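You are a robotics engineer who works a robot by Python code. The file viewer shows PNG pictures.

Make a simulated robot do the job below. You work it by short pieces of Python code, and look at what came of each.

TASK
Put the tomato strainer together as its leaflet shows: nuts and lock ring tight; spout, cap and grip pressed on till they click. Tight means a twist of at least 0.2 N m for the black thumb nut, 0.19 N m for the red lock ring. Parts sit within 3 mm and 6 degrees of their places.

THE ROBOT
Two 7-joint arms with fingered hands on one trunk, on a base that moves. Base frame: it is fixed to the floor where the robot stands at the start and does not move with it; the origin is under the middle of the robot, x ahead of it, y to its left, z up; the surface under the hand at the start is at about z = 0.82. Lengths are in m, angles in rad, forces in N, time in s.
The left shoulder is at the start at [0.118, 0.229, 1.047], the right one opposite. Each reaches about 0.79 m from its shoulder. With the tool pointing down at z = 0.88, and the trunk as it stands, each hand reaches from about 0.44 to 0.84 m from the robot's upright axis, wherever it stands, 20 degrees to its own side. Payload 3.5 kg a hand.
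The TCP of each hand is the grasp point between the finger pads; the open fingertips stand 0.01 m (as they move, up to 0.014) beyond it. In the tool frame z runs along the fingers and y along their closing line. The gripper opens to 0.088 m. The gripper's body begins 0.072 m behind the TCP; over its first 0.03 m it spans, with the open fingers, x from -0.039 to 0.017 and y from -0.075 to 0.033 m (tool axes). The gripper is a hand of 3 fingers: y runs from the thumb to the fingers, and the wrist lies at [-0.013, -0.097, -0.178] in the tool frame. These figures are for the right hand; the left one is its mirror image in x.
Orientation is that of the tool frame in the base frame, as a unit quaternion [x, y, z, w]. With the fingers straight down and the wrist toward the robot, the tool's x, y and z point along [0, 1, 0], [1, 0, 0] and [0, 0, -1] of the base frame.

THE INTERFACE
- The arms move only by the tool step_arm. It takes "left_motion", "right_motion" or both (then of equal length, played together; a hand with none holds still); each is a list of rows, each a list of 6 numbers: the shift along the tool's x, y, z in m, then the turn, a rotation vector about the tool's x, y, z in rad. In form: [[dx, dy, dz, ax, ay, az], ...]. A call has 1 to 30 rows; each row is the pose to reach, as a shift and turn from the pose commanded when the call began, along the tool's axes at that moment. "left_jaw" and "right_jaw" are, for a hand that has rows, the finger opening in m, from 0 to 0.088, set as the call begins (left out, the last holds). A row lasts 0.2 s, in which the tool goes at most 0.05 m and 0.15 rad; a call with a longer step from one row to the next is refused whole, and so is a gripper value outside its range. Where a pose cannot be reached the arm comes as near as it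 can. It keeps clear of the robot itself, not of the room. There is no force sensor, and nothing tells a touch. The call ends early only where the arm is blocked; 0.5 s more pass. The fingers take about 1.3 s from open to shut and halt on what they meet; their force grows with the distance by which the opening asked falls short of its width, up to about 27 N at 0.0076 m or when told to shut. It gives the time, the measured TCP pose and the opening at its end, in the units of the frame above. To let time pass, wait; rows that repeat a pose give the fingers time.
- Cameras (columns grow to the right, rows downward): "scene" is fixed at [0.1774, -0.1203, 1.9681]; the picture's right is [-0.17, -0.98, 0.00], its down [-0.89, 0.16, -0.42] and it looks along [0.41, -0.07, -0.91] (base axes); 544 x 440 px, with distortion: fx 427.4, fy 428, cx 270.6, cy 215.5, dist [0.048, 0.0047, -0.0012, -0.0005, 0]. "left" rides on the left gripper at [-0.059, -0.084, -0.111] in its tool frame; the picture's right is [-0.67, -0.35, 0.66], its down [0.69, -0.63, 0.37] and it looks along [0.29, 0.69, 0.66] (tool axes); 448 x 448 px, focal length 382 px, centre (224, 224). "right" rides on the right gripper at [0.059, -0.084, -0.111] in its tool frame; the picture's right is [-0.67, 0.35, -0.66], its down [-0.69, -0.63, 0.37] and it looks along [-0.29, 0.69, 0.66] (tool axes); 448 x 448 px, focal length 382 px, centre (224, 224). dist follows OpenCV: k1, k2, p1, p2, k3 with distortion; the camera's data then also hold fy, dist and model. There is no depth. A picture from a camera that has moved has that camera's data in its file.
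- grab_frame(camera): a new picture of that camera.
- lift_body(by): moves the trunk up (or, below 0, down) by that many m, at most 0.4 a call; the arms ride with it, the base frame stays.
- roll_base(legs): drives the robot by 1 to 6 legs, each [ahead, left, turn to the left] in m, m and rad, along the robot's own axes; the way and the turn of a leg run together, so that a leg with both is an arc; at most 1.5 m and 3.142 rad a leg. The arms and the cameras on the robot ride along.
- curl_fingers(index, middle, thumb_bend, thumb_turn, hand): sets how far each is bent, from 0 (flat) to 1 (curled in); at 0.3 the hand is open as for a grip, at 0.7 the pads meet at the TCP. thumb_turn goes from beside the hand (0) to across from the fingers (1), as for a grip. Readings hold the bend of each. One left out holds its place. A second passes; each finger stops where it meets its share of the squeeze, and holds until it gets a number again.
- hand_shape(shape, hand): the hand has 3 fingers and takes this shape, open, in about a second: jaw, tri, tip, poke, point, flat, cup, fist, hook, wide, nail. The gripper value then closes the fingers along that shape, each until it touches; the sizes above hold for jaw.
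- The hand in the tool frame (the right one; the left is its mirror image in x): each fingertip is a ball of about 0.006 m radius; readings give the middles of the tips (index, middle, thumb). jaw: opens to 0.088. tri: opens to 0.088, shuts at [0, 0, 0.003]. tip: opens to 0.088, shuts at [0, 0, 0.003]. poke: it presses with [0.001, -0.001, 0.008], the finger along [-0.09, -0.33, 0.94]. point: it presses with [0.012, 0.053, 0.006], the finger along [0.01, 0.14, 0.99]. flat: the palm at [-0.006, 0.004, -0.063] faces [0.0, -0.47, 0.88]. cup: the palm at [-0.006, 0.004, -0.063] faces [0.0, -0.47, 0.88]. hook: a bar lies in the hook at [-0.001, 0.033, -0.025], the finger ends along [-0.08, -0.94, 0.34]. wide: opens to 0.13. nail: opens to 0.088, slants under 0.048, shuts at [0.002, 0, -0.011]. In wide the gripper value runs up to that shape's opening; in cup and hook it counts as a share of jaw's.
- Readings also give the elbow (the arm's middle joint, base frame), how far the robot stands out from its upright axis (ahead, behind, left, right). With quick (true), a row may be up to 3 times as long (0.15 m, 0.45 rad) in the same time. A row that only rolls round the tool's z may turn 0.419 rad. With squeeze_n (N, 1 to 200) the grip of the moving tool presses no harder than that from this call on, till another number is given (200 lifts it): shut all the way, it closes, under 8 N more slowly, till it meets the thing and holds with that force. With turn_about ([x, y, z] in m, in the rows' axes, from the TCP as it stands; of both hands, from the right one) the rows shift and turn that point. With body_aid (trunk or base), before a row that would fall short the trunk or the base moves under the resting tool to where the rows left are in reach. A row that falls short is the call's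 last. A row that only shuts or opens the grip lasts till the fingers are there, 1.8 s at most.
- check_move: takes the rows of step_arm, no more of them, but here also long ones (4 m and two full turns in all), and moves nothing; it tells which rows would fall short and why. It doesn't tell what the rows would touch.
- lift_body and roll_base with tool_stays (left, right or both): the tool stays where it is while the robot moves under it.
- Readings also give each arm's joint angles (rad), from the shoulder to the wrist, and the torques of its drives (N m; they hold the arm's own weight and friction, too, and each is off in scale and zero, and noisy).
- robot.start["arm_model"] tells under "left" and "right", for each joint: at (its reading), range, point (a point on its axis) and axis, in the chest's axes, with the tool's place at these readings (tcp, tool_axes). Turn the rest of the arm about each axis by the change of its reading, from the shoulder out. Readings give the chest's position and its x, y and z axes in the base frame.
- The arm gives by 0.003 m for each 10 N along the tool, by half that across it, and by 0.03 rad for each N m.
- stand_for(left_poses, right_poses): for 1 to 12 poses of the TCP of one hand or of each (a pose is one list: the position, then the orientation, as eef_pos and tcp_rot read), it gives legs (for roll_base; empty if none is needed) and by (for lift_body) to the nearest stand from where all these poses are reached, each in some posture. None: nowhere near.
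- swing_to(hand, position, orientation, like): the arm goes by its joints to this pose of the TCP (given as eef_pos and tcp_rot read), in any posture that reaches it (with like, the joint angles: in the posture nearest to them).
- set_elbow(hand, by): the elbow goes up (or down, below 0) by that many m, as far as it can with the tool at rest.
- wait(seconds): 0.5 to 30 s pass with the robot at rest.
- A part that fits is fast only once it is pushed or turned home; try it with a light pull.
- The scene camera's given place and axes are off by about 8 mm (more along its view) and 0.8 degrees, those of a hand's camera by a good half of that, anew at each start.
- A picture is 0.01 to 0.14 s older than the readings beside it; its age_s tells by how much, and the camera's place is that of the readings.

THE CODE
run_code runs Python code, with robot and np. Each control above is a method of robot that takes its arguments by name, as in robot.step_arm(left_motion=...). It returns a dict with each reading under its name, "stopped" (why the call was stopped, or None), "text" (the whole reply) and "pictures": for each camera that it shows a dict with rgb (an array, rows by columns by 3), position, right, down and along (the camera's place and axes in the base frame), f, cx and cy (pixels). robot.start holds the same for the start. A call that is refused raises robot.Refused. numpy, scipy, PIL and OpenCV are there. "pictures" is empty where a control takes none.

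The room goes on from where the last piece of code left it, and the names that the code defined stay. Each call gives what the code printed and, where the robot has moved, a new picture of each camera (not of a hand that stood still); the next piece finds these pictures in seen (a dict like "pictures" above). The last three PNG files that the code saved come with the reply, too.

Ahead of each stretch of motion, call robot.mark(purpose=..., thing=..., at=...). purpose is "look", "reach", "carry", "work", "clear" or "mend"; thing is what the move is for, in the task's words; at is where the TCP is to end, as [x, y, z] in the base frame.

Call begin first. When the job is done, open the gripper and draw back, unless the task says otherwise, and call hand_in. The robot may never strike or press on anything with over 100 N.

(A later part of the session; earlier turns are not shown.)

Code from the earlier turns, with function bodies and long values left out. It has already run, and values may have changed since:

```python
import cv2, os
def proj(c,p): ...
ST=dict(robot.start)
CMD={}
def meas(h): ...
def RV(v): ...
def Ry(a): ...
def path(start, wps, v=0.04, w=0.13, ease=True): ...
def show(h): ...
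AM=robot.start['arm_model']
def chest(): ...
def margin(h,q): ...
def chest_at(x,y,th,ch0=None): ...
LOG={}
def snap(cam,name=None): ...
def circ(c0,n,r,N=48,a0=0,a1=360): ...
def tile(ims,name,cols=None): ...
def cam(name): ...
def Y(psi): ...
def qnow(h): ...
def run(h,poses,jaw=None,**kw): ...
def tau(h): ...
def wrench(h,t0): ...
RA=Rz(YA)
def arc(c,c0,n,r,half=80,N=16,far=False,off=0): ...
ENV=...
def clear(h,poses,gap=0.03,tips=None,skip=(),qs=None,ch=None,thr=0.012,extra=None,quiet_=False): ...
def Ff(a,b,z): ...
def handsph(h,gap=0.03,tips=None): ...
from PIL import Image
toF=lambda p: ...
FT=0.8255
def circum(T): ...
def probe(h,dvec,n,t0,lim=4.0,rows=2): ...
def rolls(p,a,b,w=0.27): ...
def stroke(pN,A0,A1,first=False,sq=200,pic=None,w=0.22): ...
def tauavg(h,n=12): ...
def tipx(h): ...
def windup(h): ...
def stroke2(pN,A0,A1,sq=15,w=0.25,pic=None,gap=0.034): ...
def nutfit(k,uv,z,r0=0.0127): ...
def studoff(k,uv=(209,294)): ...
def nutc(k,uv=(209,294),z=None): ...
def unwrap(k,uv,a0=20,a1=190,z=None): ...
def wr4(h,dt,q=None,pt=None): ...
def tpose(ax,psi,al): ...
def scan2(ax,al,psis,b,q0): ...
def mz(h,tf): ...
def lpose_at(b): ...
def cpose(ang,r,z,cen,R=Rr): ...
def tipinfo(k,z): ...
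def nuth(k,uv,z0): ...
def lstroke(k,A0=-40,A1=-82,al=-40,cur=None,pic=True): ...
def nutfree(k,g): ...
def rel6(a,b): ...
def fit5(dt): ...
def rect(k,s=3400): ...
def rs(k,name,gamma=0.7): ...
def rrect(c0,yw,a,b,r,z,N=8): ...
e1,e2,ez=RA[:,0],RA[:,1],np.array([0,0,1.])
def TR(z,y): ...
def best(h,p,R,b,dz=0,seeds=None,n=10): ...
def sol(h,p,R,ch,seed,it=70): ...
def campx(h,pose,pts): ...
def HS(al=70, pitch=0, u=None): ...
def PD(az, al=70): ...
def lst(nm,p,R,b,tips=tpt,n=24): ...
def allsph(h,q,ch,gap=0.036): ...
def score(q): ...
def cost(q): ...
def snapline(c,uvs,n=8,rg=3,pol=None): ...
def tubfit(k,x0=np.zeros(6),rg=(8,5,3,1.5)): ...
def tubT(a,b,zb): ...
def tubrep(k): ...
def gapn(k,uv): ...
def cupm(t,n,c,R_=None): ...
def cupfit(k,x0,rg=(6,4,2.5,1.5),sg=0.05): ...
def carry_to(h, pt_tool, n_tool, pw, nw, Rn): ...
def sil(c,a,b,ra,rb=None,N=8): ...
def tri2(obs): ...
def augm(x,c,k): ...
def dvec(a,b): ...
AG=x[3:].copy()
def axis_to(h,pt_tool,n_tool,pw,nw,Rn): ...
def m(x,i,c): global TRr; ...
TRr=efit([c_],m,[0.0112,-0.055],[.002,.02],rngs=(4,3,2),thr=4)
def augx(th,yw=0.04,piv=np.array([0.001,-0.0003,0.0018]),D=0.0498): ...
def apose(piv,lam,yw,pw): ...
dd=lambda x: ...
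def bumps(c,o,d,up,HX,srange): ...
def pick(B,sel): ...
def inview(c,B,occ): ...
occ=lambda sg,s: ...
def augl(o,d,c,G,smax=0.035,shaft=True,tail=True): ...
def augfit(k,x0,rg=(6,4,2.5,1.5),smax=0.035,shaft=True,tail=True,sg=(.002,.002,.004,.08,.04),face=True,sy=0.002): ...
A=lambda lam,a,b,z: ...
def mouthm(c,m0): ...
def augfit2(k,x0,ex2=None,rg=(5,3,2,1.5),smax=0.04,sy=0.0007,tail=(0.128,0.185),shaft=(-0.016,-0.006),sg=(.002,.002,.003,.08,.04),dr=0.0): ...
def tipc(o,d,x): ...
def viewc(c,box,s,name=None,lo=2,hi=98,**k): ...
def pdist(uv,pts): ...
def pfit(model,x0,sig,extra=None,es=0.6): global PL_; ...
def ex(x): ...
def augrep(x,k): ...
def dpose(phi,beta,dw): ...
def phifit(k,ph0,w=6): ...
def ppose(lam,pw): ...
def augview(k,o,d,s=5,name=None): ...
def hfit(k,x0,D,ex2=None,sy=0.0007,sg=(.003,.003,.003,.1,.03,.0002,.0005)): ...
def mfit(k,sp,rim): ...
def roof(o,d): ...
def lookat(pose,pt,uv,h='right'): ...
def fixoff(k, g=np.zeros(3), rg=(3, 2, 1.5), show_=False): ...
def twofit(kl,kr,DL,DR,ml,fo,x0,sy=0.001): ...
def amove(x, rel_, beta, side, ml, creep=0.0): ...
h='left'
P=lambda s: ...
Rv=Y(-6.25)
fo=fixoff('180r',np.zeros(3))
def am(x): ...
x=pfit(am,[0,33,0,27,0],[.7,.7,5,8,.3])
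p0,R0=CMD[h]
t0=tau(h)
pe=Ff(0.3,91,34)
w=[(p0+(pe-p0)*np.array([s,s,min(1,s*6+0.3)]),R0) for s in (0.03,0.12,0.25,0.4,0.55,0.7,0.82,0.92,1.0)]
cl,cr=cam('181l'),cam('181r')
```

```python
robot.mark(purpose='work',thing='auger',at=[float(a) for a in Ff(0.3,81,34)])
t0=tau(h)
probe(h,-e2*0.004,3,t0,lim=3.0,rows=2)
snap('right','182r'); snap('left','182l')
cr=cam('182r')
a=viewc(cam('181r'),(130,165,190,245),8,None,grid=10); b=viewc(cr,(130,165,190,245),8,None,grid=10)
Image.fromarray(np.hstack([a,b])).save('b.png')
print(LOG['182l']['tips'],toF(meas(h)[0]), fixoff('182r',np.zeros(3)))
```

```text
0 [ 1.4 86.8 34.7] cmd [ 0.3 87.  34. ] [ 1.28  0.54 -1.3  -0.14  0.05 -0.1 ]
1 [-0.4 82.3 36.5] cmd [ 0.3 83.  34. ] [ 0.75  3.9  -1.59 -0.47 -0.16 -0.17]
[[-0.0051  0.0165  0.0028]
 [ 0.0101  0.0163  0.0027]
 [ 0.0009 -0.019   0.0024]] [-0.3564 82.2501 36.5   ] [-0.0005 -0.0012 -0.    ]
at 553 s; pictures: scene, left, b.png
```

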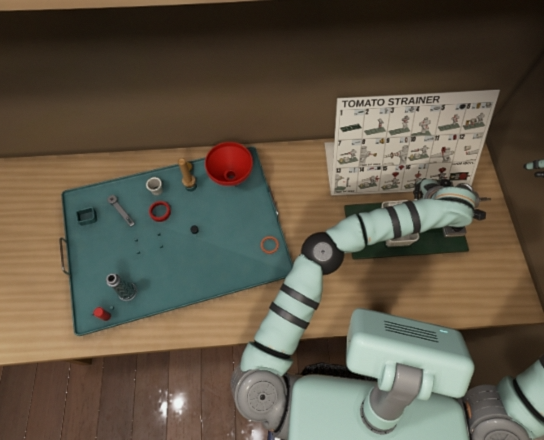

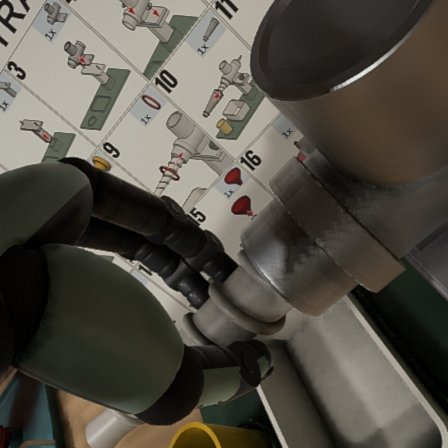

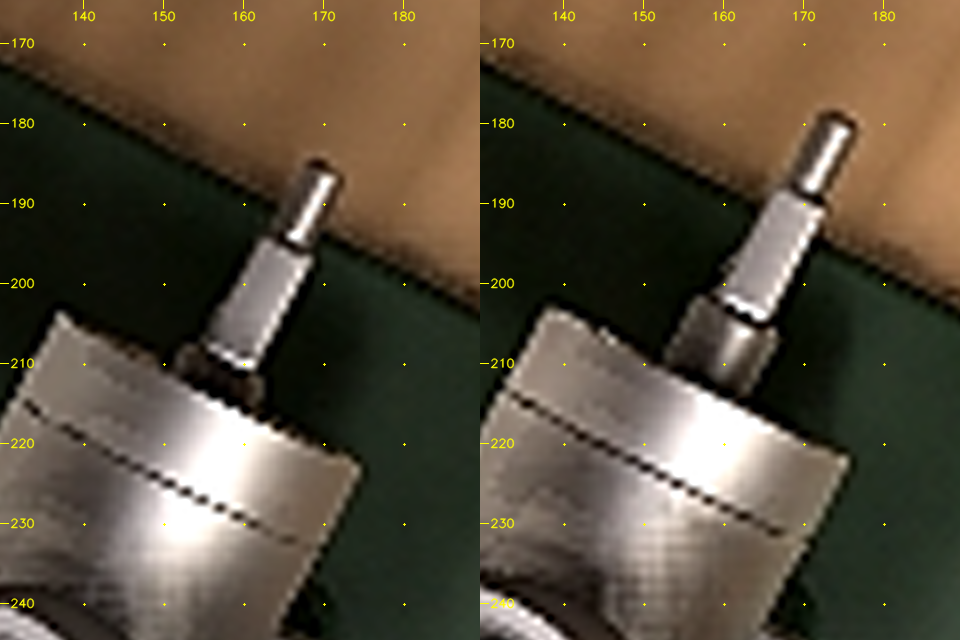

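```python
probe(h,-e2*0.003,1,t0,lim=3.0,rows=2)
snap('right','183r'); snap('left','183l')
cr=cam('183r')
a=viewc(cam('182r'),(130,165,190,245),8,None,grid=10); b=viewc(cr,(130,165,190,245),8,None,grid=10)
Image.fromarray(np.hstack([a,b])).save('b.png')
print(LOG['183l']['tips'],toF(meas(h)[0]), fixoff('183r',np.zeros(3)))
```

```text
0 [ 0.8 79.9 35.1] cmd [ 0.3 80.  34. ] [ 0.15  6.38  0.26 -0.51 -0.2  -0.19]
[[-0.0051  0.0165  0.0028]
 [ 0.0101  0.0163  0.0027]
 [ 0.0009 -0.019   0.0024]] [ 0.8104 79.8629 35.1   ] [-0.0003 -0.0021  0.0002]
at 554 s; pictures: scene, b.png
```

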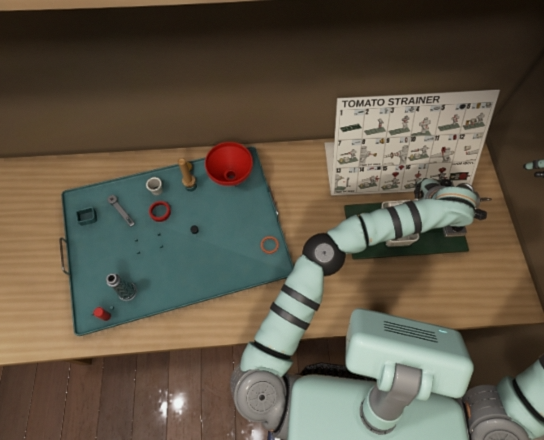

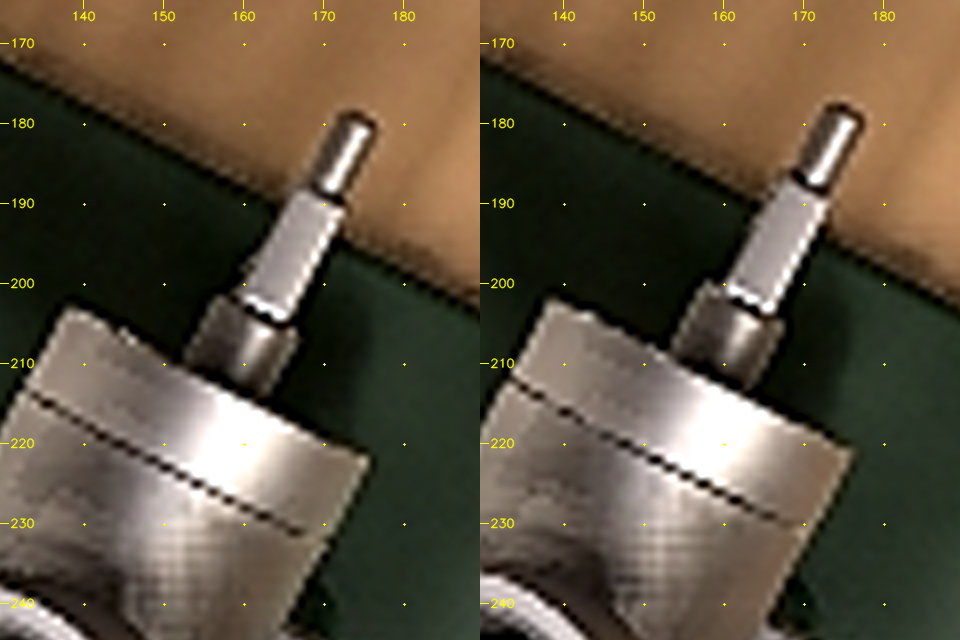

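```python
for k,v in ENV.items(): print(k,[np.round(a,4).tolist() if isinstance(a,(np.ndarray,list,tuple,float)) else a for a in v] if isinstance(v,(list,tuple)) else v)
rs('58r','a.png'); rs('v0','b.png'); rs('v1','c.png')
```

```text
table ['b', [0.68, -0.13, 0.8], [[0.9932, 0.1167, 0.0], [-0.1167, 0.9932, -0.0], [-0.0, 0.0, 1.0]], [0.33, 0.77, 0.022]]
tray ['b', [0.69, 0.07, 0.82], [[0.9954, -0.0958, 0.0], [0.0958, 0.9954, 0.0], [0.0, 0.0, 1.0]], [0.215, 0.297, 0.0055]]
backwall ['b', [1.075, -0.13, 1.2], [[0.9932, 0.1167, 0.0], [-0.1167, 0.9932, -0.0], [-0.0, 0.0, 1.0]], [0.1, 1.2, 1.2]]
rightwall ['b', [0.55, -1.005, 1.2], [[0.9932, 0.1167, 0.0], [-0.1167, 0.9932, -0.0], [-0.0, 0.0, 1.0]], [0.55, 0.1, 1.2]]
leftcab ['b', [0.6, 0.76, 1.2], [[0.9932, 0.1167, 0.0], [-0.1167, 0.9932, -0.0], [-0.0, 0.0, 1.0]], [0.6, 0.1, 1.2]]
leaflet ['b', [0.7666, -0.6236, 0.9555], [[-0.1311, 0.4803, -0.8672], [-0.9914, -0.0635, 0.1147], [0.0, 0.8748, 0.4845]], [0.21, 0.15, 0.003]]
rimfar ['b', [0.909, 0.09, 0.826], [[0.9954, -0.0958, 0.0], [0.0958, 0.9954, 0.0], [0.0, 0.0, 1.0]], [0.003, 0.297, 0.011]]
rimleft ['b', [0.67, 0.367, 0.826], [[0.9954, -0.0958, 0.0], [0.0958, 0.9954, 0.0], [0.0, 0.0, 1.0]], [0.215, 0.003, 0.011]]
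rimright ['b', [0.72, -0.221, 0.826], [[0.9954, -0.0958, 0.0], [0.0958, 0.9954, 0.0], [0.0, 0.0, 1.0]], [0.215, 0.003, 0.011]]
rimnear ['b', [0.478, 0.05, 0.826], [[0.9954, -0.0958, 0.0], [0.0958, 0.9954, 0.0], [0.0, 0.0, 1.0]], [0.003, 0.297, 0.011]]
handleR ['b', [0.72, -0.228, 0.84], [[0.9954, -0.0958, 0.0], [0.0958, 0.9954, 0.0], [0.0, 0.0, 1.0]], [0.055, 0.008, 0.025]]
handleL ['b', [0.665, 0.372, 0.84], [[0.9954, -0.0958, 0.0], [0.0958, 0.9954, 0.0], [0.0, 0.0, 1.0]], [0.055, 0.008, 0.025]]
holder ['b', [0.784, 0.316, 0.83], [[0.9954, -0.0958, 0.0], [0.0958, 0.9954, 0.0], [0.0, 0.0, 1.0]], [0.023, 0.028, 0.022]]
pusher ['c', [0.831, 0.008, 0.82], [0.831, 0.008, 0.975], 0.0095, 0.0095]
pushcollar ['c', [0.831, 0.008, 0.82], [0.831, 0.008, 0.872], 0.019, 0.019]
hopper ['c', [0.8368, -0.1196, 0.858], [0.8368, -0.1196, 0.9117], 0.02, 0.0687]
hoprim ['c', [0.8368, -0.1196, 0.9117], [0.8368, -0.1196, 0.9277], 0.0687, 0.0687]
hopstem ['c', [0.8375, -0.12, 0.82], [0.8375, -0.12, 0.85], 0.022, 0.022]
spout ['c', [0.837, 0.1094, 0.82], [0.837, 0.1094, 0.867], 0.016, 0.021]
ring ['c', [0.7596, 0.105, 0.82], [0.7596, 0.105, 0.846], 0.0297, 0.0297]
cap ['c', [0.684, 0.012, 0.82], [0.684, 0.012, 0.843], 0.011, 0.011]
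bushing ['c', [0.8954, 0.01, 0.82], [0.8954, 0.01, 0.844], 0.012, 0.012]
screen ['c', [0.541, 0.2125, 0.82], [0.541, 0.2125, 0.955], 0.025, 0.012]
grip ['c', [0.483, 0.27, 0.82], [0.483, 0.27, 0.879], 0.011, 0.011]
crank ['c', [0.8225, 0.24, 0.83], [0.737, 0.19, 0.83], 0.007, 0.007]
crankhub ['c', [0.8225, 0.24, 0.82], [0.8225, 0.24, 0.843], 0.013, 0.013]
crankpin ['c', [0.742, 0.193, 0.82], [0.742, 0.193, 0.866], 0.004, 0.004]
base ['b', [0.5811, -0.5909, 0.82], [[0.9941, 0.1089, 0.0], [-0.1089, 0.9941, -0.0], [-0.0, 0.0, 1.0]], [0.085, 0.165, 0.01]]
socket ['b', [0.5726, -0.6685, 0.84], [[0.9941, 0.1089, 0.0], [-0.1089, 0.9941, -0.0], [-0.0, 0.0, 1.0]], [0.023, 0.028, 0.028]]
post ['b', [0.5726, -0.6685, 0.9], [[0.9941, 0.1089, 0.0], [-0.1089, 0.9941, -0.0], [-0.0, 0.0, 1.0]], [0.015, 0.02, 0.045]]
plate ['b', [0.5725, -0.6685, 0.948], [[0.9941, 0.1089, 0.0], [-0.1089, 0.9941, -0.0], [-0.0, 0.0, 1.0]], [0.078, 0.025, 0.009]]
barrel ['c', [0.5669, -0.7192, 0.99], [0.5791, -0.6079, 0.99], 0.022, 0.021]
collar ['c', [0.5756, -0.6401, 0.99], [0.5769, -0.6287, 0.99], 0.0254, 0.0254]
inlet ['c', [0.5725, -0.6685, 0.99], [0.5725, -0.6685, 1.047], 0.0217, 0.0217]
neck ['b', [0.5725, -0.6685, 0.965], [[0.9941, 0.1089, 0.0], [-0.1089, 0.9941, -0.0], [-0.0, 0.0, 1.0]], [0.012, 0.025, 0.008]]
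nutN ['c', [0.5109, -0.6618, 0.959], [0.5109, -0.6618, 0.9745], 0.0135, 0.0135]
nutF ['c', [0.6341, -0.6752, 0.959], [0.6341, -0.6752, 0.9745], 0.0135, 0.0135]
tub ['b', [0.5841, -0.5621, 0.856], [[-0.1089, 0.9941, 0.0], [-0.9941, -0.1089, -0.0], [-0.0, 0.0, 1.0]], [0.0423, 0.0624, 0.026]]
cup ['c', [0.5951, -0.4622, 0.83], [0.5951, -0.4622, 0.895], 0.0218, 0.0264]
at 554 s; pictures: a.png, b.png, c.png
```

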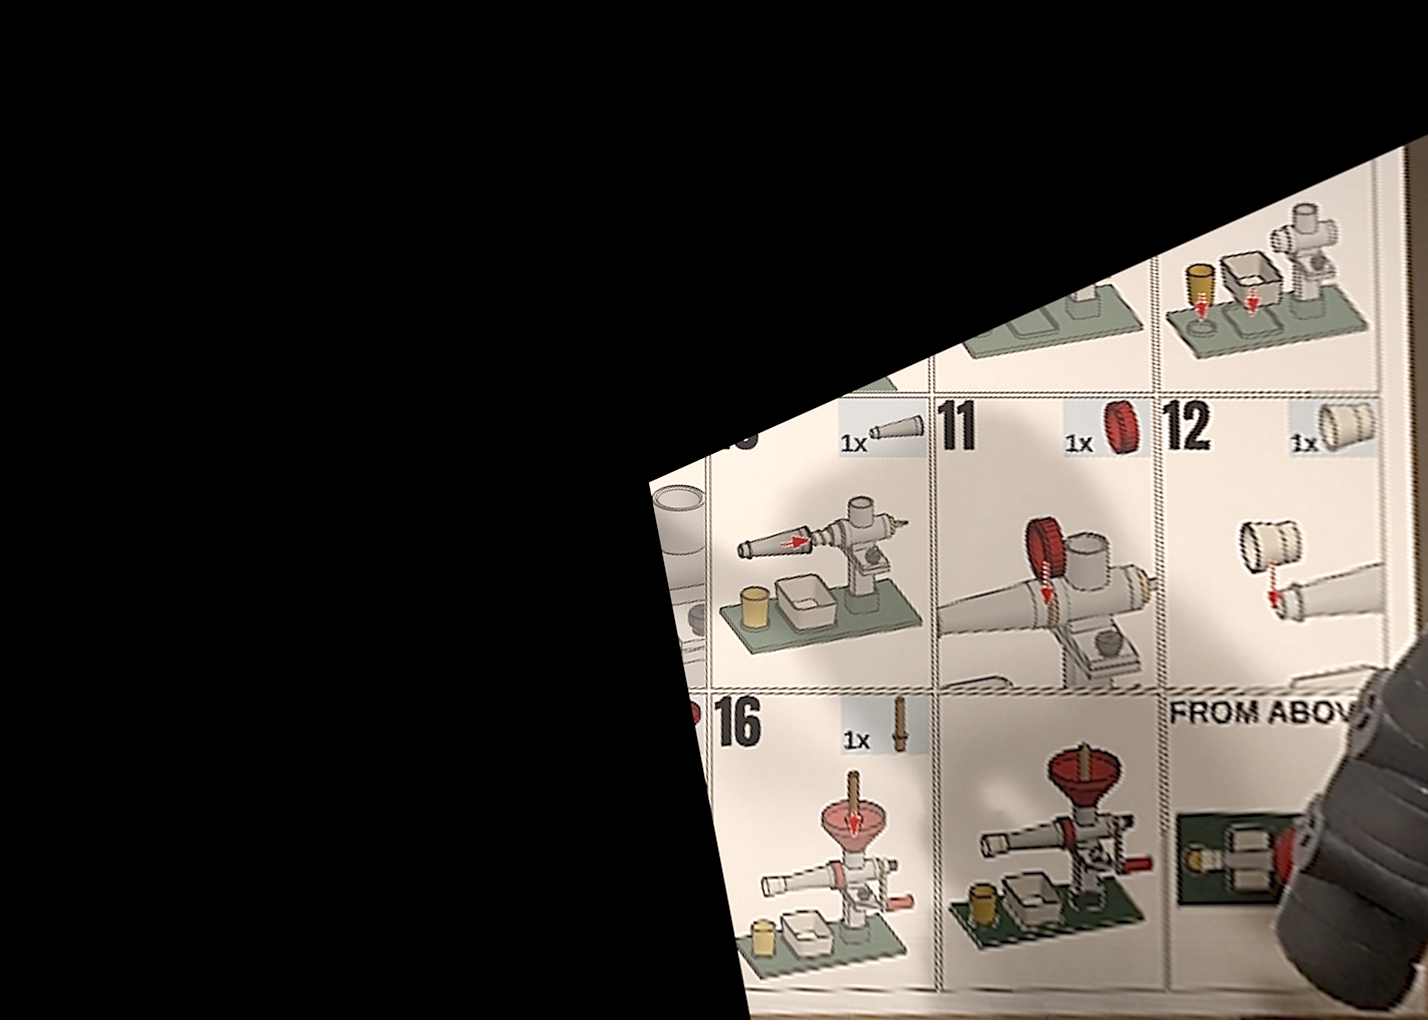

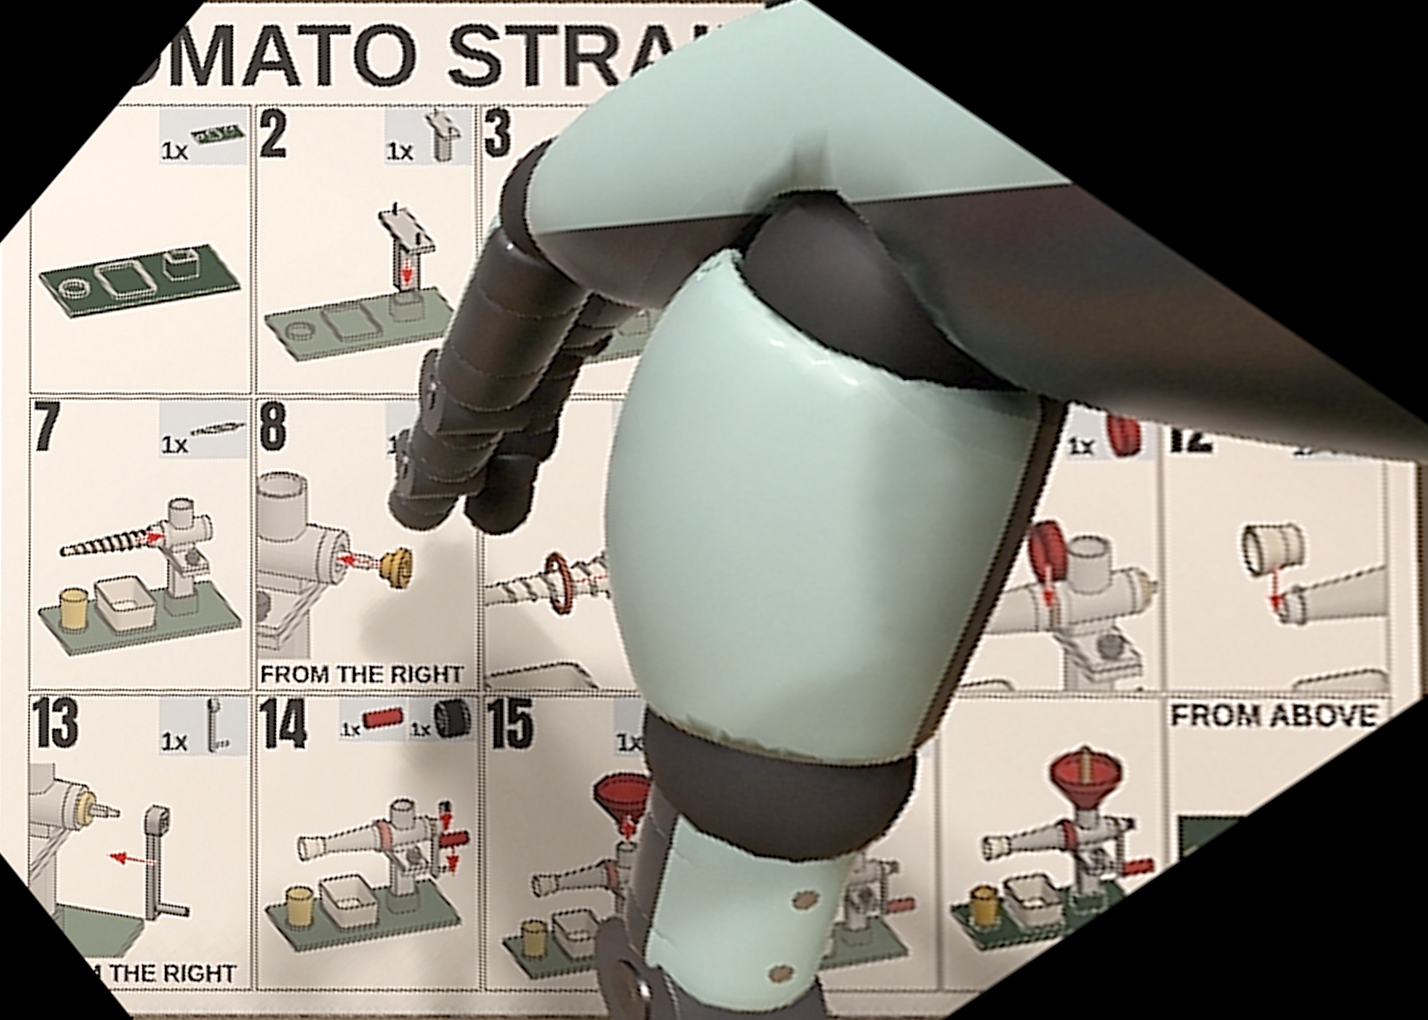

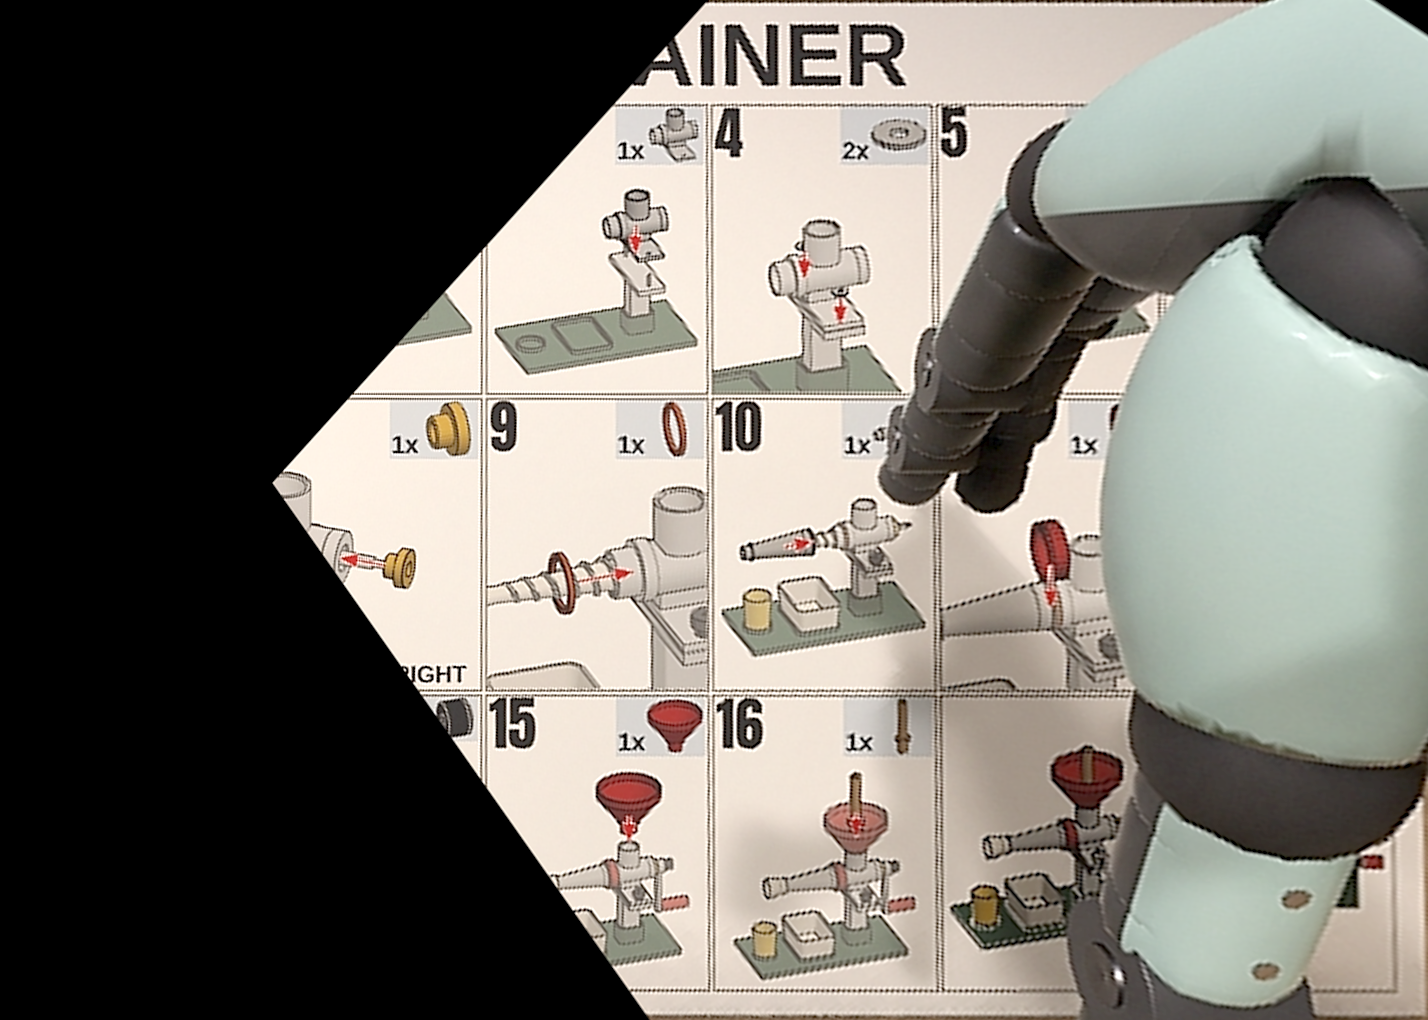

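```python
def findviews(pt,rad=0.012,n=8,mind=0.0):
    out=[]
    for k,c in LOG.items():
        try: c=cam(k)
        except Exception: continue
        d=(np.array(pt)-c['position'])@np.array(c['along'])
        if d<0.03: continue
        u=proj(c,np.array([pt,pt]))[0]; H_,W_=c['rgb'].shape[:2]
        if 5<u[0]<W_-5 and 5<u[1]<H_-5: out.append((d,k,u))
    out.sort(key=lambda a:a[0]); return [o for o in out if o[0]>mind][:n]
def sheet(pt,rad,n=8,name='a.png',keys=None,px=330,cols=4):
    V=findviews(pt,n=400); V=[v for v in V if (keys is None or v[1] in keys)][:n]; ims=[]
    for d,k,u in V:
        r=rad*382/d; im=viewc(cam(k),(u[0]-r,u[1]-r,u[0]+r,u[1]+r),px/(2*r),None,gamma=0.8); cv2.putText(im,'%s %.0f'%(k,d*1000),(3,15),0,0.55,(255,255,0),1); ims.append(im)
    tile(ims,name,cols)
sheet((0.894,0.009,0.837),0.03,16)
```

```text
at 554 s; pictures: a.png
```

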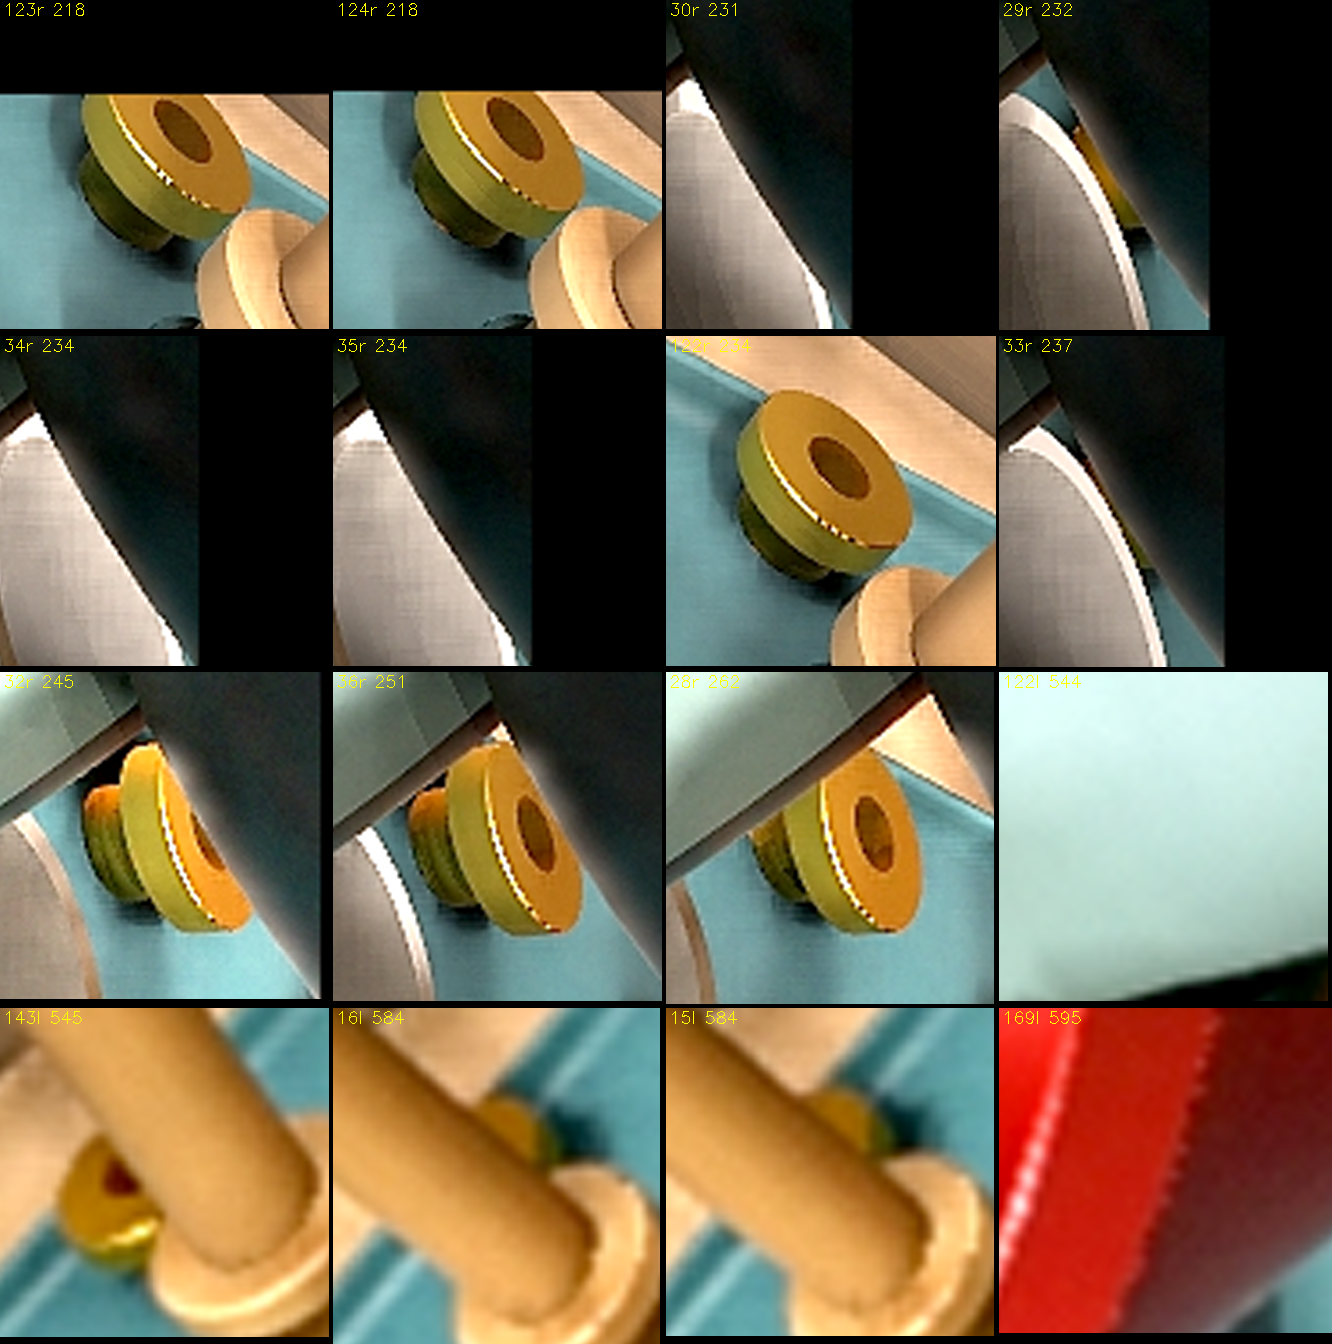

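```python
cs=[cam('122r'),cam('36r'),cam('28r')]
ims=[]
for c in cs:
    u=proj(c,np.array([(0.894,0.009,0.837)]*2))[0]
    ims.append(viewc(c,(u[0]-45,u[1]-45,u[0]+45,u[1]+45),6,None,grid=10,gamma=0.7))
tile(ims,'a.png')
```

```text
at 554 s; pictures: a.png
```

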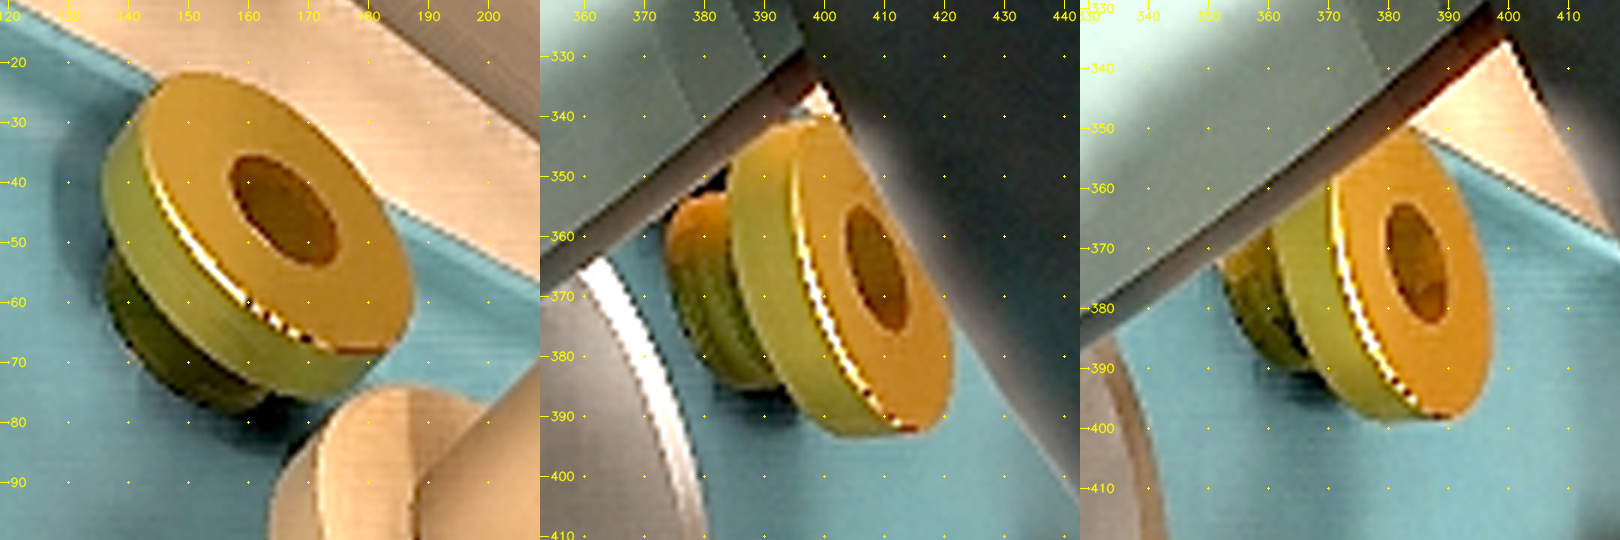

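```python
def bm(x):
    out=[]
    D=[dict(top=[(150,21.5),(160,23),(172,31),(181,42),(187,53),(187,62),(143,35),(147,46),(155,56),(166,64),(177,68)],bore=[(157,39),(162,35.5),(170,39.5),(175,49),(170,54),(161,48)],bot=[(135.5,41),(138,51),(146,63),(158,72.5),(170,76.5)],sm=[(136,58),(139,67),(147,75),(156,78.5)]),
       dict(top=[(395,352),(397,365),(401,377),(407,387),(414,392),(421.5,380),(420,388)],bore=[(403.5,360),(406,354.5),(411,360),(414,371),(411,376),(405,369)],bot=[(384,355),(385,366),(389,378),(396,389)],sm=[(373.5,360),(374.5,370),(378,379),(384,385)]),
       dict(top=[(371,365),(373,377),(378,389),(386,397),(396,391),(397.5,380),(395,367),(389,355)],bore=[(379.5,368),(382,362.3),(388,368),(390,378),(387,382.5),(381,376)],bot=[(360.5,368),(363,380),(368,391),(375,398)],sm=[(352.5,376),(356,384),(362,390)])]
    for i,(c,dd_) in enumerate(zip(cs,D)):
        o=np.array([x[0],x[1],FT])+(x[7:10] if i==0 else -x[7:10]*0.5)
        T=o+ez*x[2]
        out+=[(c,circ(T,ez,x[3]-0.0003,72),dd_['top']),(c,circ(T,ez,x[5],48),dd_['bore']),(c,arc(c,T-ez*x[4],ez,x[3],100,40),dd_['bot']),(c,arc(c,o+ez*0.0005,ez,x[6],100,40),dd_['sm'])]
    return out
xb=pfit(bm,[0.894,0.009,0.0195,0.0165,0.008,0.0063,0.0105,0,0,0],[.005,.005,.003,.003,.003,.002,.003,.001,.001,.001])
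```

```text
pfit [ 0.8957  0.0074  0.0172  0.0165  0.0078  0.0066  0.0125 -0.0001  0.0036  0.0003] sd [0.0007 0.0009 0.0006 0.0002 0.0002 0.0002 0.001  0.0007 0.0007 0.0005] rms 1.31
at 554 s; pictures: none, as the robot has not moved
```

```python
print(ST['robot x, y, heading'],ST['stands out'],chest()[0], chest()[1].round(3))
print(AM['left']['rg'].round(2).tolist(), AM['right']['rg'].round(2).tolist())
ENV['auger']=('c',Ff(0,57.5,33),Ff(0,168,33),0.015,0.008); ENV['shaft']=('c',Ff(0,-51,33),Ff(0,-92,33),0.006,0.004)
def tostand(pose,S):
    x0,y0,t0=ST['robot x, y, heading']; D=RV([0,0,t0-S[2]]); return D@(pose[0]-np.array([S[0],S[1],0]))+np.array([x0,y0,0]),D@pose[1]
def LT(al=70,roll=0): # left hand, top-down family: u=(sin al,0,cos al)->+e2 ; roll about e2 (positive: fingers swing back toward robot)
    return RV(e2*np.radians(roll))@Y(-6.25)@Ry(90-al)
print((RA.T@LT(70)).round(2), RA.T@LT(70)@np.array([np.sin(np.radians(70)),0,np.cos(np.radians(70))]))
q0=qnow('left')
for S in [(0.035,-0.28,-0.3),(0.05,-0.28,-0.6),(0.06,-0.28,-0.8),(0.06,-0.28,-1.0),(0.06,-0.28,-1.2)]:
    ch=chest_at(*S)
    for al in (70,85):
      for roll in (-30,0,20):
        out=[]
        for e in (-55,-105):
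            p=Ff(0,e,33); R=LT(al,roll); q,er=sol('left',p,R,ch,q0)
            out.append('err %.3f mg %.2f q4 %.2f'%(er,margin('left',q).min(),q[3]))
        c=clear('left',[(p,R)],0.033,skip=('shaft',),qs=[q],ch=ch,quiet_=True)[0]
        print(S,al,roll,out,c,q.round(2))
```

```text
[0.0366, -0.2798, -0.297] [0.656, 0.259, 0.307, 0.448] [ 0.0972 -0.304   1.028 ] [[ 0.913  0.289  0.287]
 [-0.276  0.957 -0.087]
 [-0.3    0.001  0.954]]
[[-1.15, 2.97], [-0.4, 2.57], [-2.57, 2.57], [0.03, 2.51], [-2.86, 2.86], [-2.86, 2.86], [-3.0, 3.0]] [[-1.15, 2.97], [-0.4, 2.57], [-2.57, 2.57], [0.03, 2.51], [-2.86, 2.86], [-2.86, 2.86], [-3.0, 3.0]]
[[ 0.    1.    0.  ]
 [ 0.94 -0.    0.34]
 [ 0.34  0.   -0.94]] [ 0.  1. -0.]
(0.035, -0.28, -0.3) 70 -30 ['err 0.131 mg 0.03 q4 0.06', 'err 0.105 mg 0.03 q4 0.36'] (np.float64(10.8), 'rightwall', 0, 'cam') [ 2.33 -0.37 -1.57  0.36  1.37 -1.67  1.85]
(0.035, -0.28, -0.3) 70 0 ['err 0.098 mg 0.05 q4 0.14', 'err 0.132 mg 0.03 q4 0.14'] (np.float64(11.0), 'rightwall', 0, 'cam') [ 2.34 -0.37 -0.92  0.14  1.2  -1.73  1.55]
(0.035, -0.28, -0.3) 70 20 ['err 0.125 mg 0.10 q4 0.14', 'err 0.158 mg 0.07 q4 0.10'] (np.float64(11.3), 'rightwall', 0, 'cam') [ 2.34 -0.32 -0.67  0.1   1.27 -1.82  1.47]
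(0.035, -0.28, -0.3) 85 -30 ['err 0.033 mg 0.03 q4 0.29', 'err 0.135 mg 0.03 q4 0.07'] (np.float64(37.5), 'rightwall', 0, 'cam') [ 2.33 -0.37 -1.24  0.07  0.98 -1.46  1.79]
(0.035, -0.28, -0.3) 85 0 ['err 0.068 mg 0.08 q4 0.14', 'err 0.101 mg 0.05 q4 0.14'] (np.float64(37.9), 'rightwall', 0, 'cam') [ 2.32 -0.35 -0.93  0.14  1.24 -1.59  1.62]
(0.035, -0.28, -0.3) 85 20 ['err 0.097 mg 0.11 q4 0.14', 'err 0.128 mg 0.11 q4 0.14'] (np.float64(38.2), 'rightwall', 0, 'cam') [ 2.3  -0.28 -0.69  0.14  1.35 -1.71  1.57]
(0.05, -0.28, -0.6) 70 -30 ['err 0.015 mg 0.23 q4 0.37', 'err 0.053 mg 0.11 q4 0.14'] (np.float64(10.8), 'rightwall', 0, 'cam') [ 2.21 -0.29 -1.29  0.14  1.08 -1.93  1.87]
(0.05, -0.28, -0.6) 70 0 ['err 0.046 mg 0.11 q4 0.14', 'err 0.077 mg 0.11 q4 0.14'] (np.float64(11.0), 'rightwall', 0, 'cam') [ 2.24 -0.15 -0.86  0.14  1.17 -2.    1.67]
(0.05, -0.28, -0.6) 70 20 ['err 0.077 mg 0.06 q4 0.10', 'err 0.101 mg 0.10 q4 0.13'] (np.float64(11.3), 'rightwall', 0, 'cam') [ 2.23 -0.07 -0.53  0.13  1.18 -2.09  1.61]
(0.05, -0.28, -0.6) 85 -30 ['err 0.000 mg 0.51 q4 0.87', 'err 0.020 mg 0.27 q4 0.46'] (np.float64(37.5), 'rightwall', 0, 'cam') [ 2.13 -0.13 -1.19  0.46  1.03 -1.96  2.06]
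(0.05, -0.28, -0.6) 85 0 ['err 0.006 mg 0.25 q4 0.28', 'err 0.045 mg 0.11 q4 0.14'] (np.float64(37.9), 'rightwall', 0, 'cam') [ 2.24 -0.12 -0.84  0.14  1.19 -1.86  1.73]
(0.05, -0.28, -0.6) 85 20 ['err 0.042 mg 0.11 q4 0.14', 'err 0.071 mg 0.11 q4 0.14'] (np.float64(38.2), 'rightwall', 0, 'cam') [ 2.22 -0.04 -0.5   0.14  1.2  -1.98  1.69]
(0.06, -0.28, -0.8) 70 -30 ['err 0.000 mg 0.52 q4 0.93', 'err 0.009 mg 0.28 q4 0.31'] (np.float64(10.8), 'rightwall', 0, 'cam') [ 2.1  -0.06 -1.24  0.31  1.17 -2.24  2.06]
(0.06, -0.28, -0.8) 70 0 ['err 0.000 mg 0.46 q4 0.49', 'err 0.046 mg 0.06 q4 0.09'] (np.float64(11.0), 'rightwall', 0, 'cam') [ 2.21 -0.   -0.84  0.09  1.17 -2.13  1.72]
(0.06, -0.28, -0.8) 70 20 ['err 0.039 mg 0.14 q4 0.43', 'err 0.070 mg 0.09 q4 0.12'] (np.float64(11.3), 'rightwall', 0, 'cam') [ 2.18  0.11 -0.5   0.12  1.18 -2.23  1.67]
(0.06, -0.28, -0.8) 85 -30 ['err 0.000 mg 0.35 q4 1.28', 'err 0.000 mg 0.55 q4 0.91'] (np.float64(37.5), 'rightwall', 0, 'cam') [ 2.18  0.25 -1.61  0.91  1.63 -2.2   2.45]
(0.06, -0.28, -0.8) 85 0 ['err 0.000 mg 0.72 q4 1.00', 'err 0.000 mg 0.33 q4 0.36'] (np.float64(37.9), 'rightwall', 0, 'cam') [ 2.17  0.15 -1.26  0.36  1.73 -2.09  1.95]
(0.06, -0.28, -0.8) 85 20 ['err 0.000 mg 0.55 q4 0.59', 'err 0.041 mg 0.43 q4 0.46'] (np.float64(38.2), 'rightwall', 0, 'cam') [ 2.02  0.18 -0.34  0.46  1.26 -2.41  1.99]
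(0.06, -0.28, -1.0) 70 -30 ['err 0.000 mg 0.35 q4 1.32', 'err 0.000 mg 0.48 q4 0.96'] (np.float64(10.8), 'rightwall', 0, 'cam') [ 2.28  0.4  -2.03  0.96  2.11 -2.33  2.52]
(0.06, -0.28, -1.0) 70 0 ['err 0.000 mg 0.48 q4 1.08', 'err 0.000 mg 0.46 q4 0.58'] (np.float64(11.0), 'rightwall', 0, 'cam') [ 2.16  0.42 -1.59  0.58  2.17 -2.4   2.14]
(0.06, -0.28, -1.0) 70 20 ['err 0.000 mg 0.27 q4 0.76', 'err 0.031 mg 0.10 q4 0.40'] (np.float64(11.3), 'rightwall', 0, 'cam') [ 1.99  0.33 -0.34  0.4   1.4  -2.76  2.05]
(0.06, -0.28, -1.0) 85 -30 ['err 0.000 mg 0.19 q4 1.58', 'err 0.000 mg 0.31 q4 1.30'] (np.float64(37.5), 'rightwall', 0, 'cam') [ 2.31  0.59 -1.93  1.3   1.9  -2.18  2.7 ]
(0.06, -0.28, -1.0) 85 0 ['err 0.000 mg 0.57 q4 1.36', 'err 0.000 mg 0.67 q4 1.04'] (np.float64(37.9), 'rightwall', 0, 'cam') [ 2.19  0.68 -1.61  1.04  2.11 -2.15  2.33]
(0.06, -0.28, -1.0) 85 20 ['err 0.000 mg 0.46 q4 1.10', 'err 0.000 mg 0.59 q4 0.69'] (np.float64(38.2), 'rightwall', 0, 'cam') [ 2.1   0.62 -1.36  0.69  2.27 -2.28  2.14]
(0.06, -0.28, -1.2) 70 -30 ['err 0.000 mg 0.20 q4 1.60', 'err 0.000 mg 0.30 q4 1.33'] (np.float64(10.8), 'rightwall', 0, 'cam') [ 2.41  0.7  -2.26  1.33  2.22 -2.28  2.68]
(0.06, -0.28, -1.2) 70 0 ['err 0.000 mg 0.46 q4 1.40', 'err 0.000 mg 0.48 q4 1.10'] (np.float64(11.0), 'rightwall', 0, 'cam') [ 2.29  0.86 -1.93  1.1   2.39 -2.3   2.32]
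(0.06, -0.28, -1.2) 70 20 ['err 0.000 mg 0.24 q4 1.17', 'err 0.000 mg 0.26 q4 0.80'] (np.float64(11.3), 'rightwall', 0, 'cam') [ 2.18  0.85 -1.75  0.8   2.6  -2.41  2.13]
(0.06, -0.28, -1.2) 85 -30 ['err 0.000 mg 0.06 q4 1.82', 'err 0.000 mg 0.16 q4 1.59'] (np.float64(37.5), 'rightwall', 0, 'cam') [ 2.4   0.89 -2.13  1.59  1.97 -2.2   2.84]
(0.06, -0.28, -1.2) 85 0 ['err 0.000 mg 0.46 q4 1.62', 'err 0.000 mg 0.54 q4 1.37'] (np.float64(37.9), 'rightwall', 0, 'cam') [ 2.25  1.06 -1.77  1.37  2.18 -2.14  2.47]
(0.06, -0.28, -1.2) 85 20 ['err 0.000 mg 0.43 q4 1.40', 'err 0.000 mg 0.45 q4 1.13'] (np.float64(38.2), 'rightwall', 0, 'cam') [ 2.15  1.07 -1.6   1.13  2.41 -2.18  2.27]
at 554 s; pictures: none, as the robot has not moved
```

```python
ENV['bushing']=('c',np.array([0.8955,0.009,0.82]),np.array([0.8955,0.009,0.845]),0.011,0.0165)
BU=np.array([0.8955,0.009,0.841])
def LP(az,al): # left palm-down pick, pointing to azimuth az (deg); u=(sin al,0,cos al) is down
    d=np.array([np.cos(np.radians(az)),np.sin(np.radians(az)),0]); z=d*np.sin(np.radians(al))-ez*np.cos(np.radians(al)); return TR(z,np.cross(ez,d))
print(LP(-90,70).T@-ez)
for al in (0,30,50,60,70):
    for az in (-180,-160,-140,-125,-110,-95,-80,-65,-50,-35):
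        R=LP(az,al); p=BU-R@np.array([0,0,0.003])
        c=clear('left',[(p,R)],0.042,skip=('bushing',),quiet_=True)
        c=[o for o in c if o[1] not in('tray','table') or o[3] not in ('index','middle','thumb')][0]
        if c[0]<0: continue
        res=[]
        for S in [(0.035,-0.28,-0.3),(0.08,-0.2,-0.3),(0.11,0.0,-0.5),(0.11,0.08,-0.8)]:
            ch=chest_at(*S); q,er=sol('left',p,R,ch,q0); res.append('%.3f'%er)
        print(al,az,c,res)
```

```text
[ 0.9397 -0.      0.342 ]
0 -180 (np.float64(6.3), 'rimfar', 0, 'middletip') ['0.108', '0.063', '0.000', '0.000']
at 554 s; pictures: none, as the robot has not moved
```

```python
print(ST['right_fingertips'],ST['right_bend'],ST['right_finger_gap'])
N,Pt,r=handsph('left',0.033)
for n,p_,r_ in zip(N,Pt,r): print(n,(p_*1000).round(0),round(r_*1000,1),end=' | ')
for k in ['112r0','113r0','138r0a','141r0b','108ra']:
    print(k,LOG[k]['tips'].round(4).tolist())
```

```text
[[-0.0004, 0.0241, 0.0024], [-0.0079, -0.0033, -0.0399], [0.0008, -0.0245, 0.0022]] [0.53, 0.93, 0.53, 1.0] 0.0371
index [ -8.  24. -67.] 10.0 | index [ -8.  27. -58.] 9.6 | index [ -7.  29. -48.] 9.3 | index [ -7.  32. -39.] 8.9 | index [ -7.  34. -29.] 8.5 | indextip [ -7.  34. -29.] 8.5 | indextip [ -6.  31. -21.] 7.9 | indextip [ -6.  28. -13.] 7.4 | indextip [-5. 25. -5.] 6.8 | indextip [-5. 22.  3.] 6.2 | middle [ 12.  27. -67.] 10.0 | middle [ 12.  31. -57.] 9.6 | middle [ 11.  35. -47.] 9.3 | middle [ 11.  39. -37.] 8.9 | middle [ 10.  42. -27.] 8.5 | middletip [ 10.  42. -27.] 8.5 | middletip [ 10.  37. -19.] 7.9 | middletip [ 10.  32. -12.] 7.4 | middletip [ 9. 27. -4.] 6.8 | middletip [ 9. 22.  3.] 6.2 | thumb [ -3. -12. -72.] 14.0 | thumb [ -3. -18. -65.] 13.5 | thumb [ -2. -24. -59.] 13.0 | thumb [ -2. -31. -52.] 12.5 | thumb [ -2.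 -37. -46.] 12.0 | thumbtip [ -2. -37. -46.] 10.5 | thumbtip [ -2. -34. -36.] 9.7 | thumbtip [ -1. -31. -27.] 8.9 | thumbtip [ -1. -28. -17.] 8.1 | thumbtip [ -0. -25.  -8.] 7.3 | thumbtip [ -0. -22.   2.] 6.5 | palm [ -7.  18. -74.] 13.0 | palm [ -5.   6. -81.] 13.6 | palm [ -4.  -5. -88.] 14.2 | palm [ -2. -17. -94.] 14.8 | palm [  -1.  -28. -101.] 15.4 | palm [   1.  -40. -108.] 16.0 | palm [ 11.  18. -74.] 13.0 | palm [ 13.   6. -81.] 13.6 | palm [ 16.  -5. -88.] 14.2 | palm [ 18. -17. -94.] 14.8 | palm [  19.  -28. -101.] 15.4 | palm [  21.  -40. -108.] 16.0 | flange [ -14.  -51. -116.] 11.0 | flange [ -10.  -40. -124.] 11.0 | flange [  -1.  -32. -130.] 11.0 | flange [  13.  -29. -133.] 11.0 | flange [  26.  -32. -130.] 11.0 | flange [  36.  -40. -124.] 11.0 | flange [  40.  -51. -116.] 11.0 | flange [  36.  -62. -108.] 11.0 | flange [  27.  -70. -102.] 11.0 | flange [  13.  -72. -100.] 11.0 | flange [  -0.  -70. -102.] 11.0 | flange [ -10.  -62. -108.] 11.0 | wrist [  13.  -73. -146.] 38.0 | wrist [  13.  -85. -162.] 44.0 | wrist [  13.  -97. -178.] 50.0 | cam [ -66.  -94. -120.] 17.0 | stalk [ -62.  -94. -122.] 7.0 | stalk [ -47.  -83. -125.] 7.0 | stalk [ -32.  -72. -127.] 7.0 | stalk [ -17.  -61. -130.] 7.0 | 112r0 [[0.0047, 0.0226, 0.0029], [-0.0089, 0.0222, 0.0028], [-0.0006, -0.0241, 0.0017]]
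113r0 [[0.0051, 0.0235, 0.0027], [-0.0089, 0.0222, 0.0025], [-0.0005, -0.0242, 0.0013]]
138r0a [[0.0001, 0.0133, 0.0034], [-0.0073, -0.0025, -0.0444], [0.0017, -0.017, 0.002]]
141r0b [[0.0001, 0.0139, 0.0036], [-0.0073, -0.0019, -0.0492], [-0.0022, -0.0158, 0.0013]]
108ra [[0.0057, 0.0238, 0.0037], [-0.0087, 0.0241, 0.0025], [0.0004, -0.0245, 0.0022]]
at 554 s; pictures: none, as the robot has not moved
```

```python
ims=[]
for k in ['183r','94s','64s','79s','146s','0s']:
    c=cam(k); im=(255*(c['rgb']/255.)**0.5).astype(np.uint8); ims.append(im)
tile(ims,'a.png',3)
print(robot.start['text'][:1500])
```

```text
t: 0.0
left_eef_pos: [0.3999, 0.0643, 1.1069]
left_tcp_rot: [0.708, 0.706, 0.0, 0.0]
left_finger_gap: 0.0878
left_shape: jaw
left_bend: [0.3, 0.3, 0.3, 0.97]
left_fingertips: [[-0.0049, 0.0489, 0.0018], [0.0092, 0.0493, 0.0033], [-0.0005, -0.0496, 0.0009]]
left_joint angles: [2.637, 1.131, -1.347, 2.133, 2.47, -1.972, 2.229]
left_joint torques: [8.3, 0.86, 3.62, -4.02, -0.37, -0.16, 0.0]
left_elbow: [0.2905, 0.3677, 1.2528]
right_eef_pos: [0.476, -0.2962, 1.1141]
right_tcp_rot: [0.707, 0.707, 0.0, -0.001]
right_finger_gap: 0.0875
right_shape: jaw
right_bend: [0.3, 0.3, 0.3, 0.97]
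right_fingertips: [[0.0052, 0.0484, 0.0021], [-0.0087, 0.0504, 0.0025], [-0.0001, -0.0503, 0.0012]]
right_joint angles: [1.939, 1.684, -0.806, 1.986, -2.149, 2.059, -3.009]
right_joint torques: [5.63, 2.0, 3.86, -1.32, -0.31, -0.38, 0.05]
right_elbow: [0.2227, -0.4961, 1.1417]
trunk travel left (down, up): [-0.114, 0.34]
robot x, y, heading: [-0.0038, -0.0004, 0.002]
stands out: [0.54, 0.239, 0.423, 0.564]
chest position: [0.0636, -0.0018, 1.0261]
chest axes: [[0.9532, 0.0002, -0.3024], [0.0, 1.0, 0.0008], [0.3024, -0.0008, 0.9532]]
at 554 s; pictures: a.png
```

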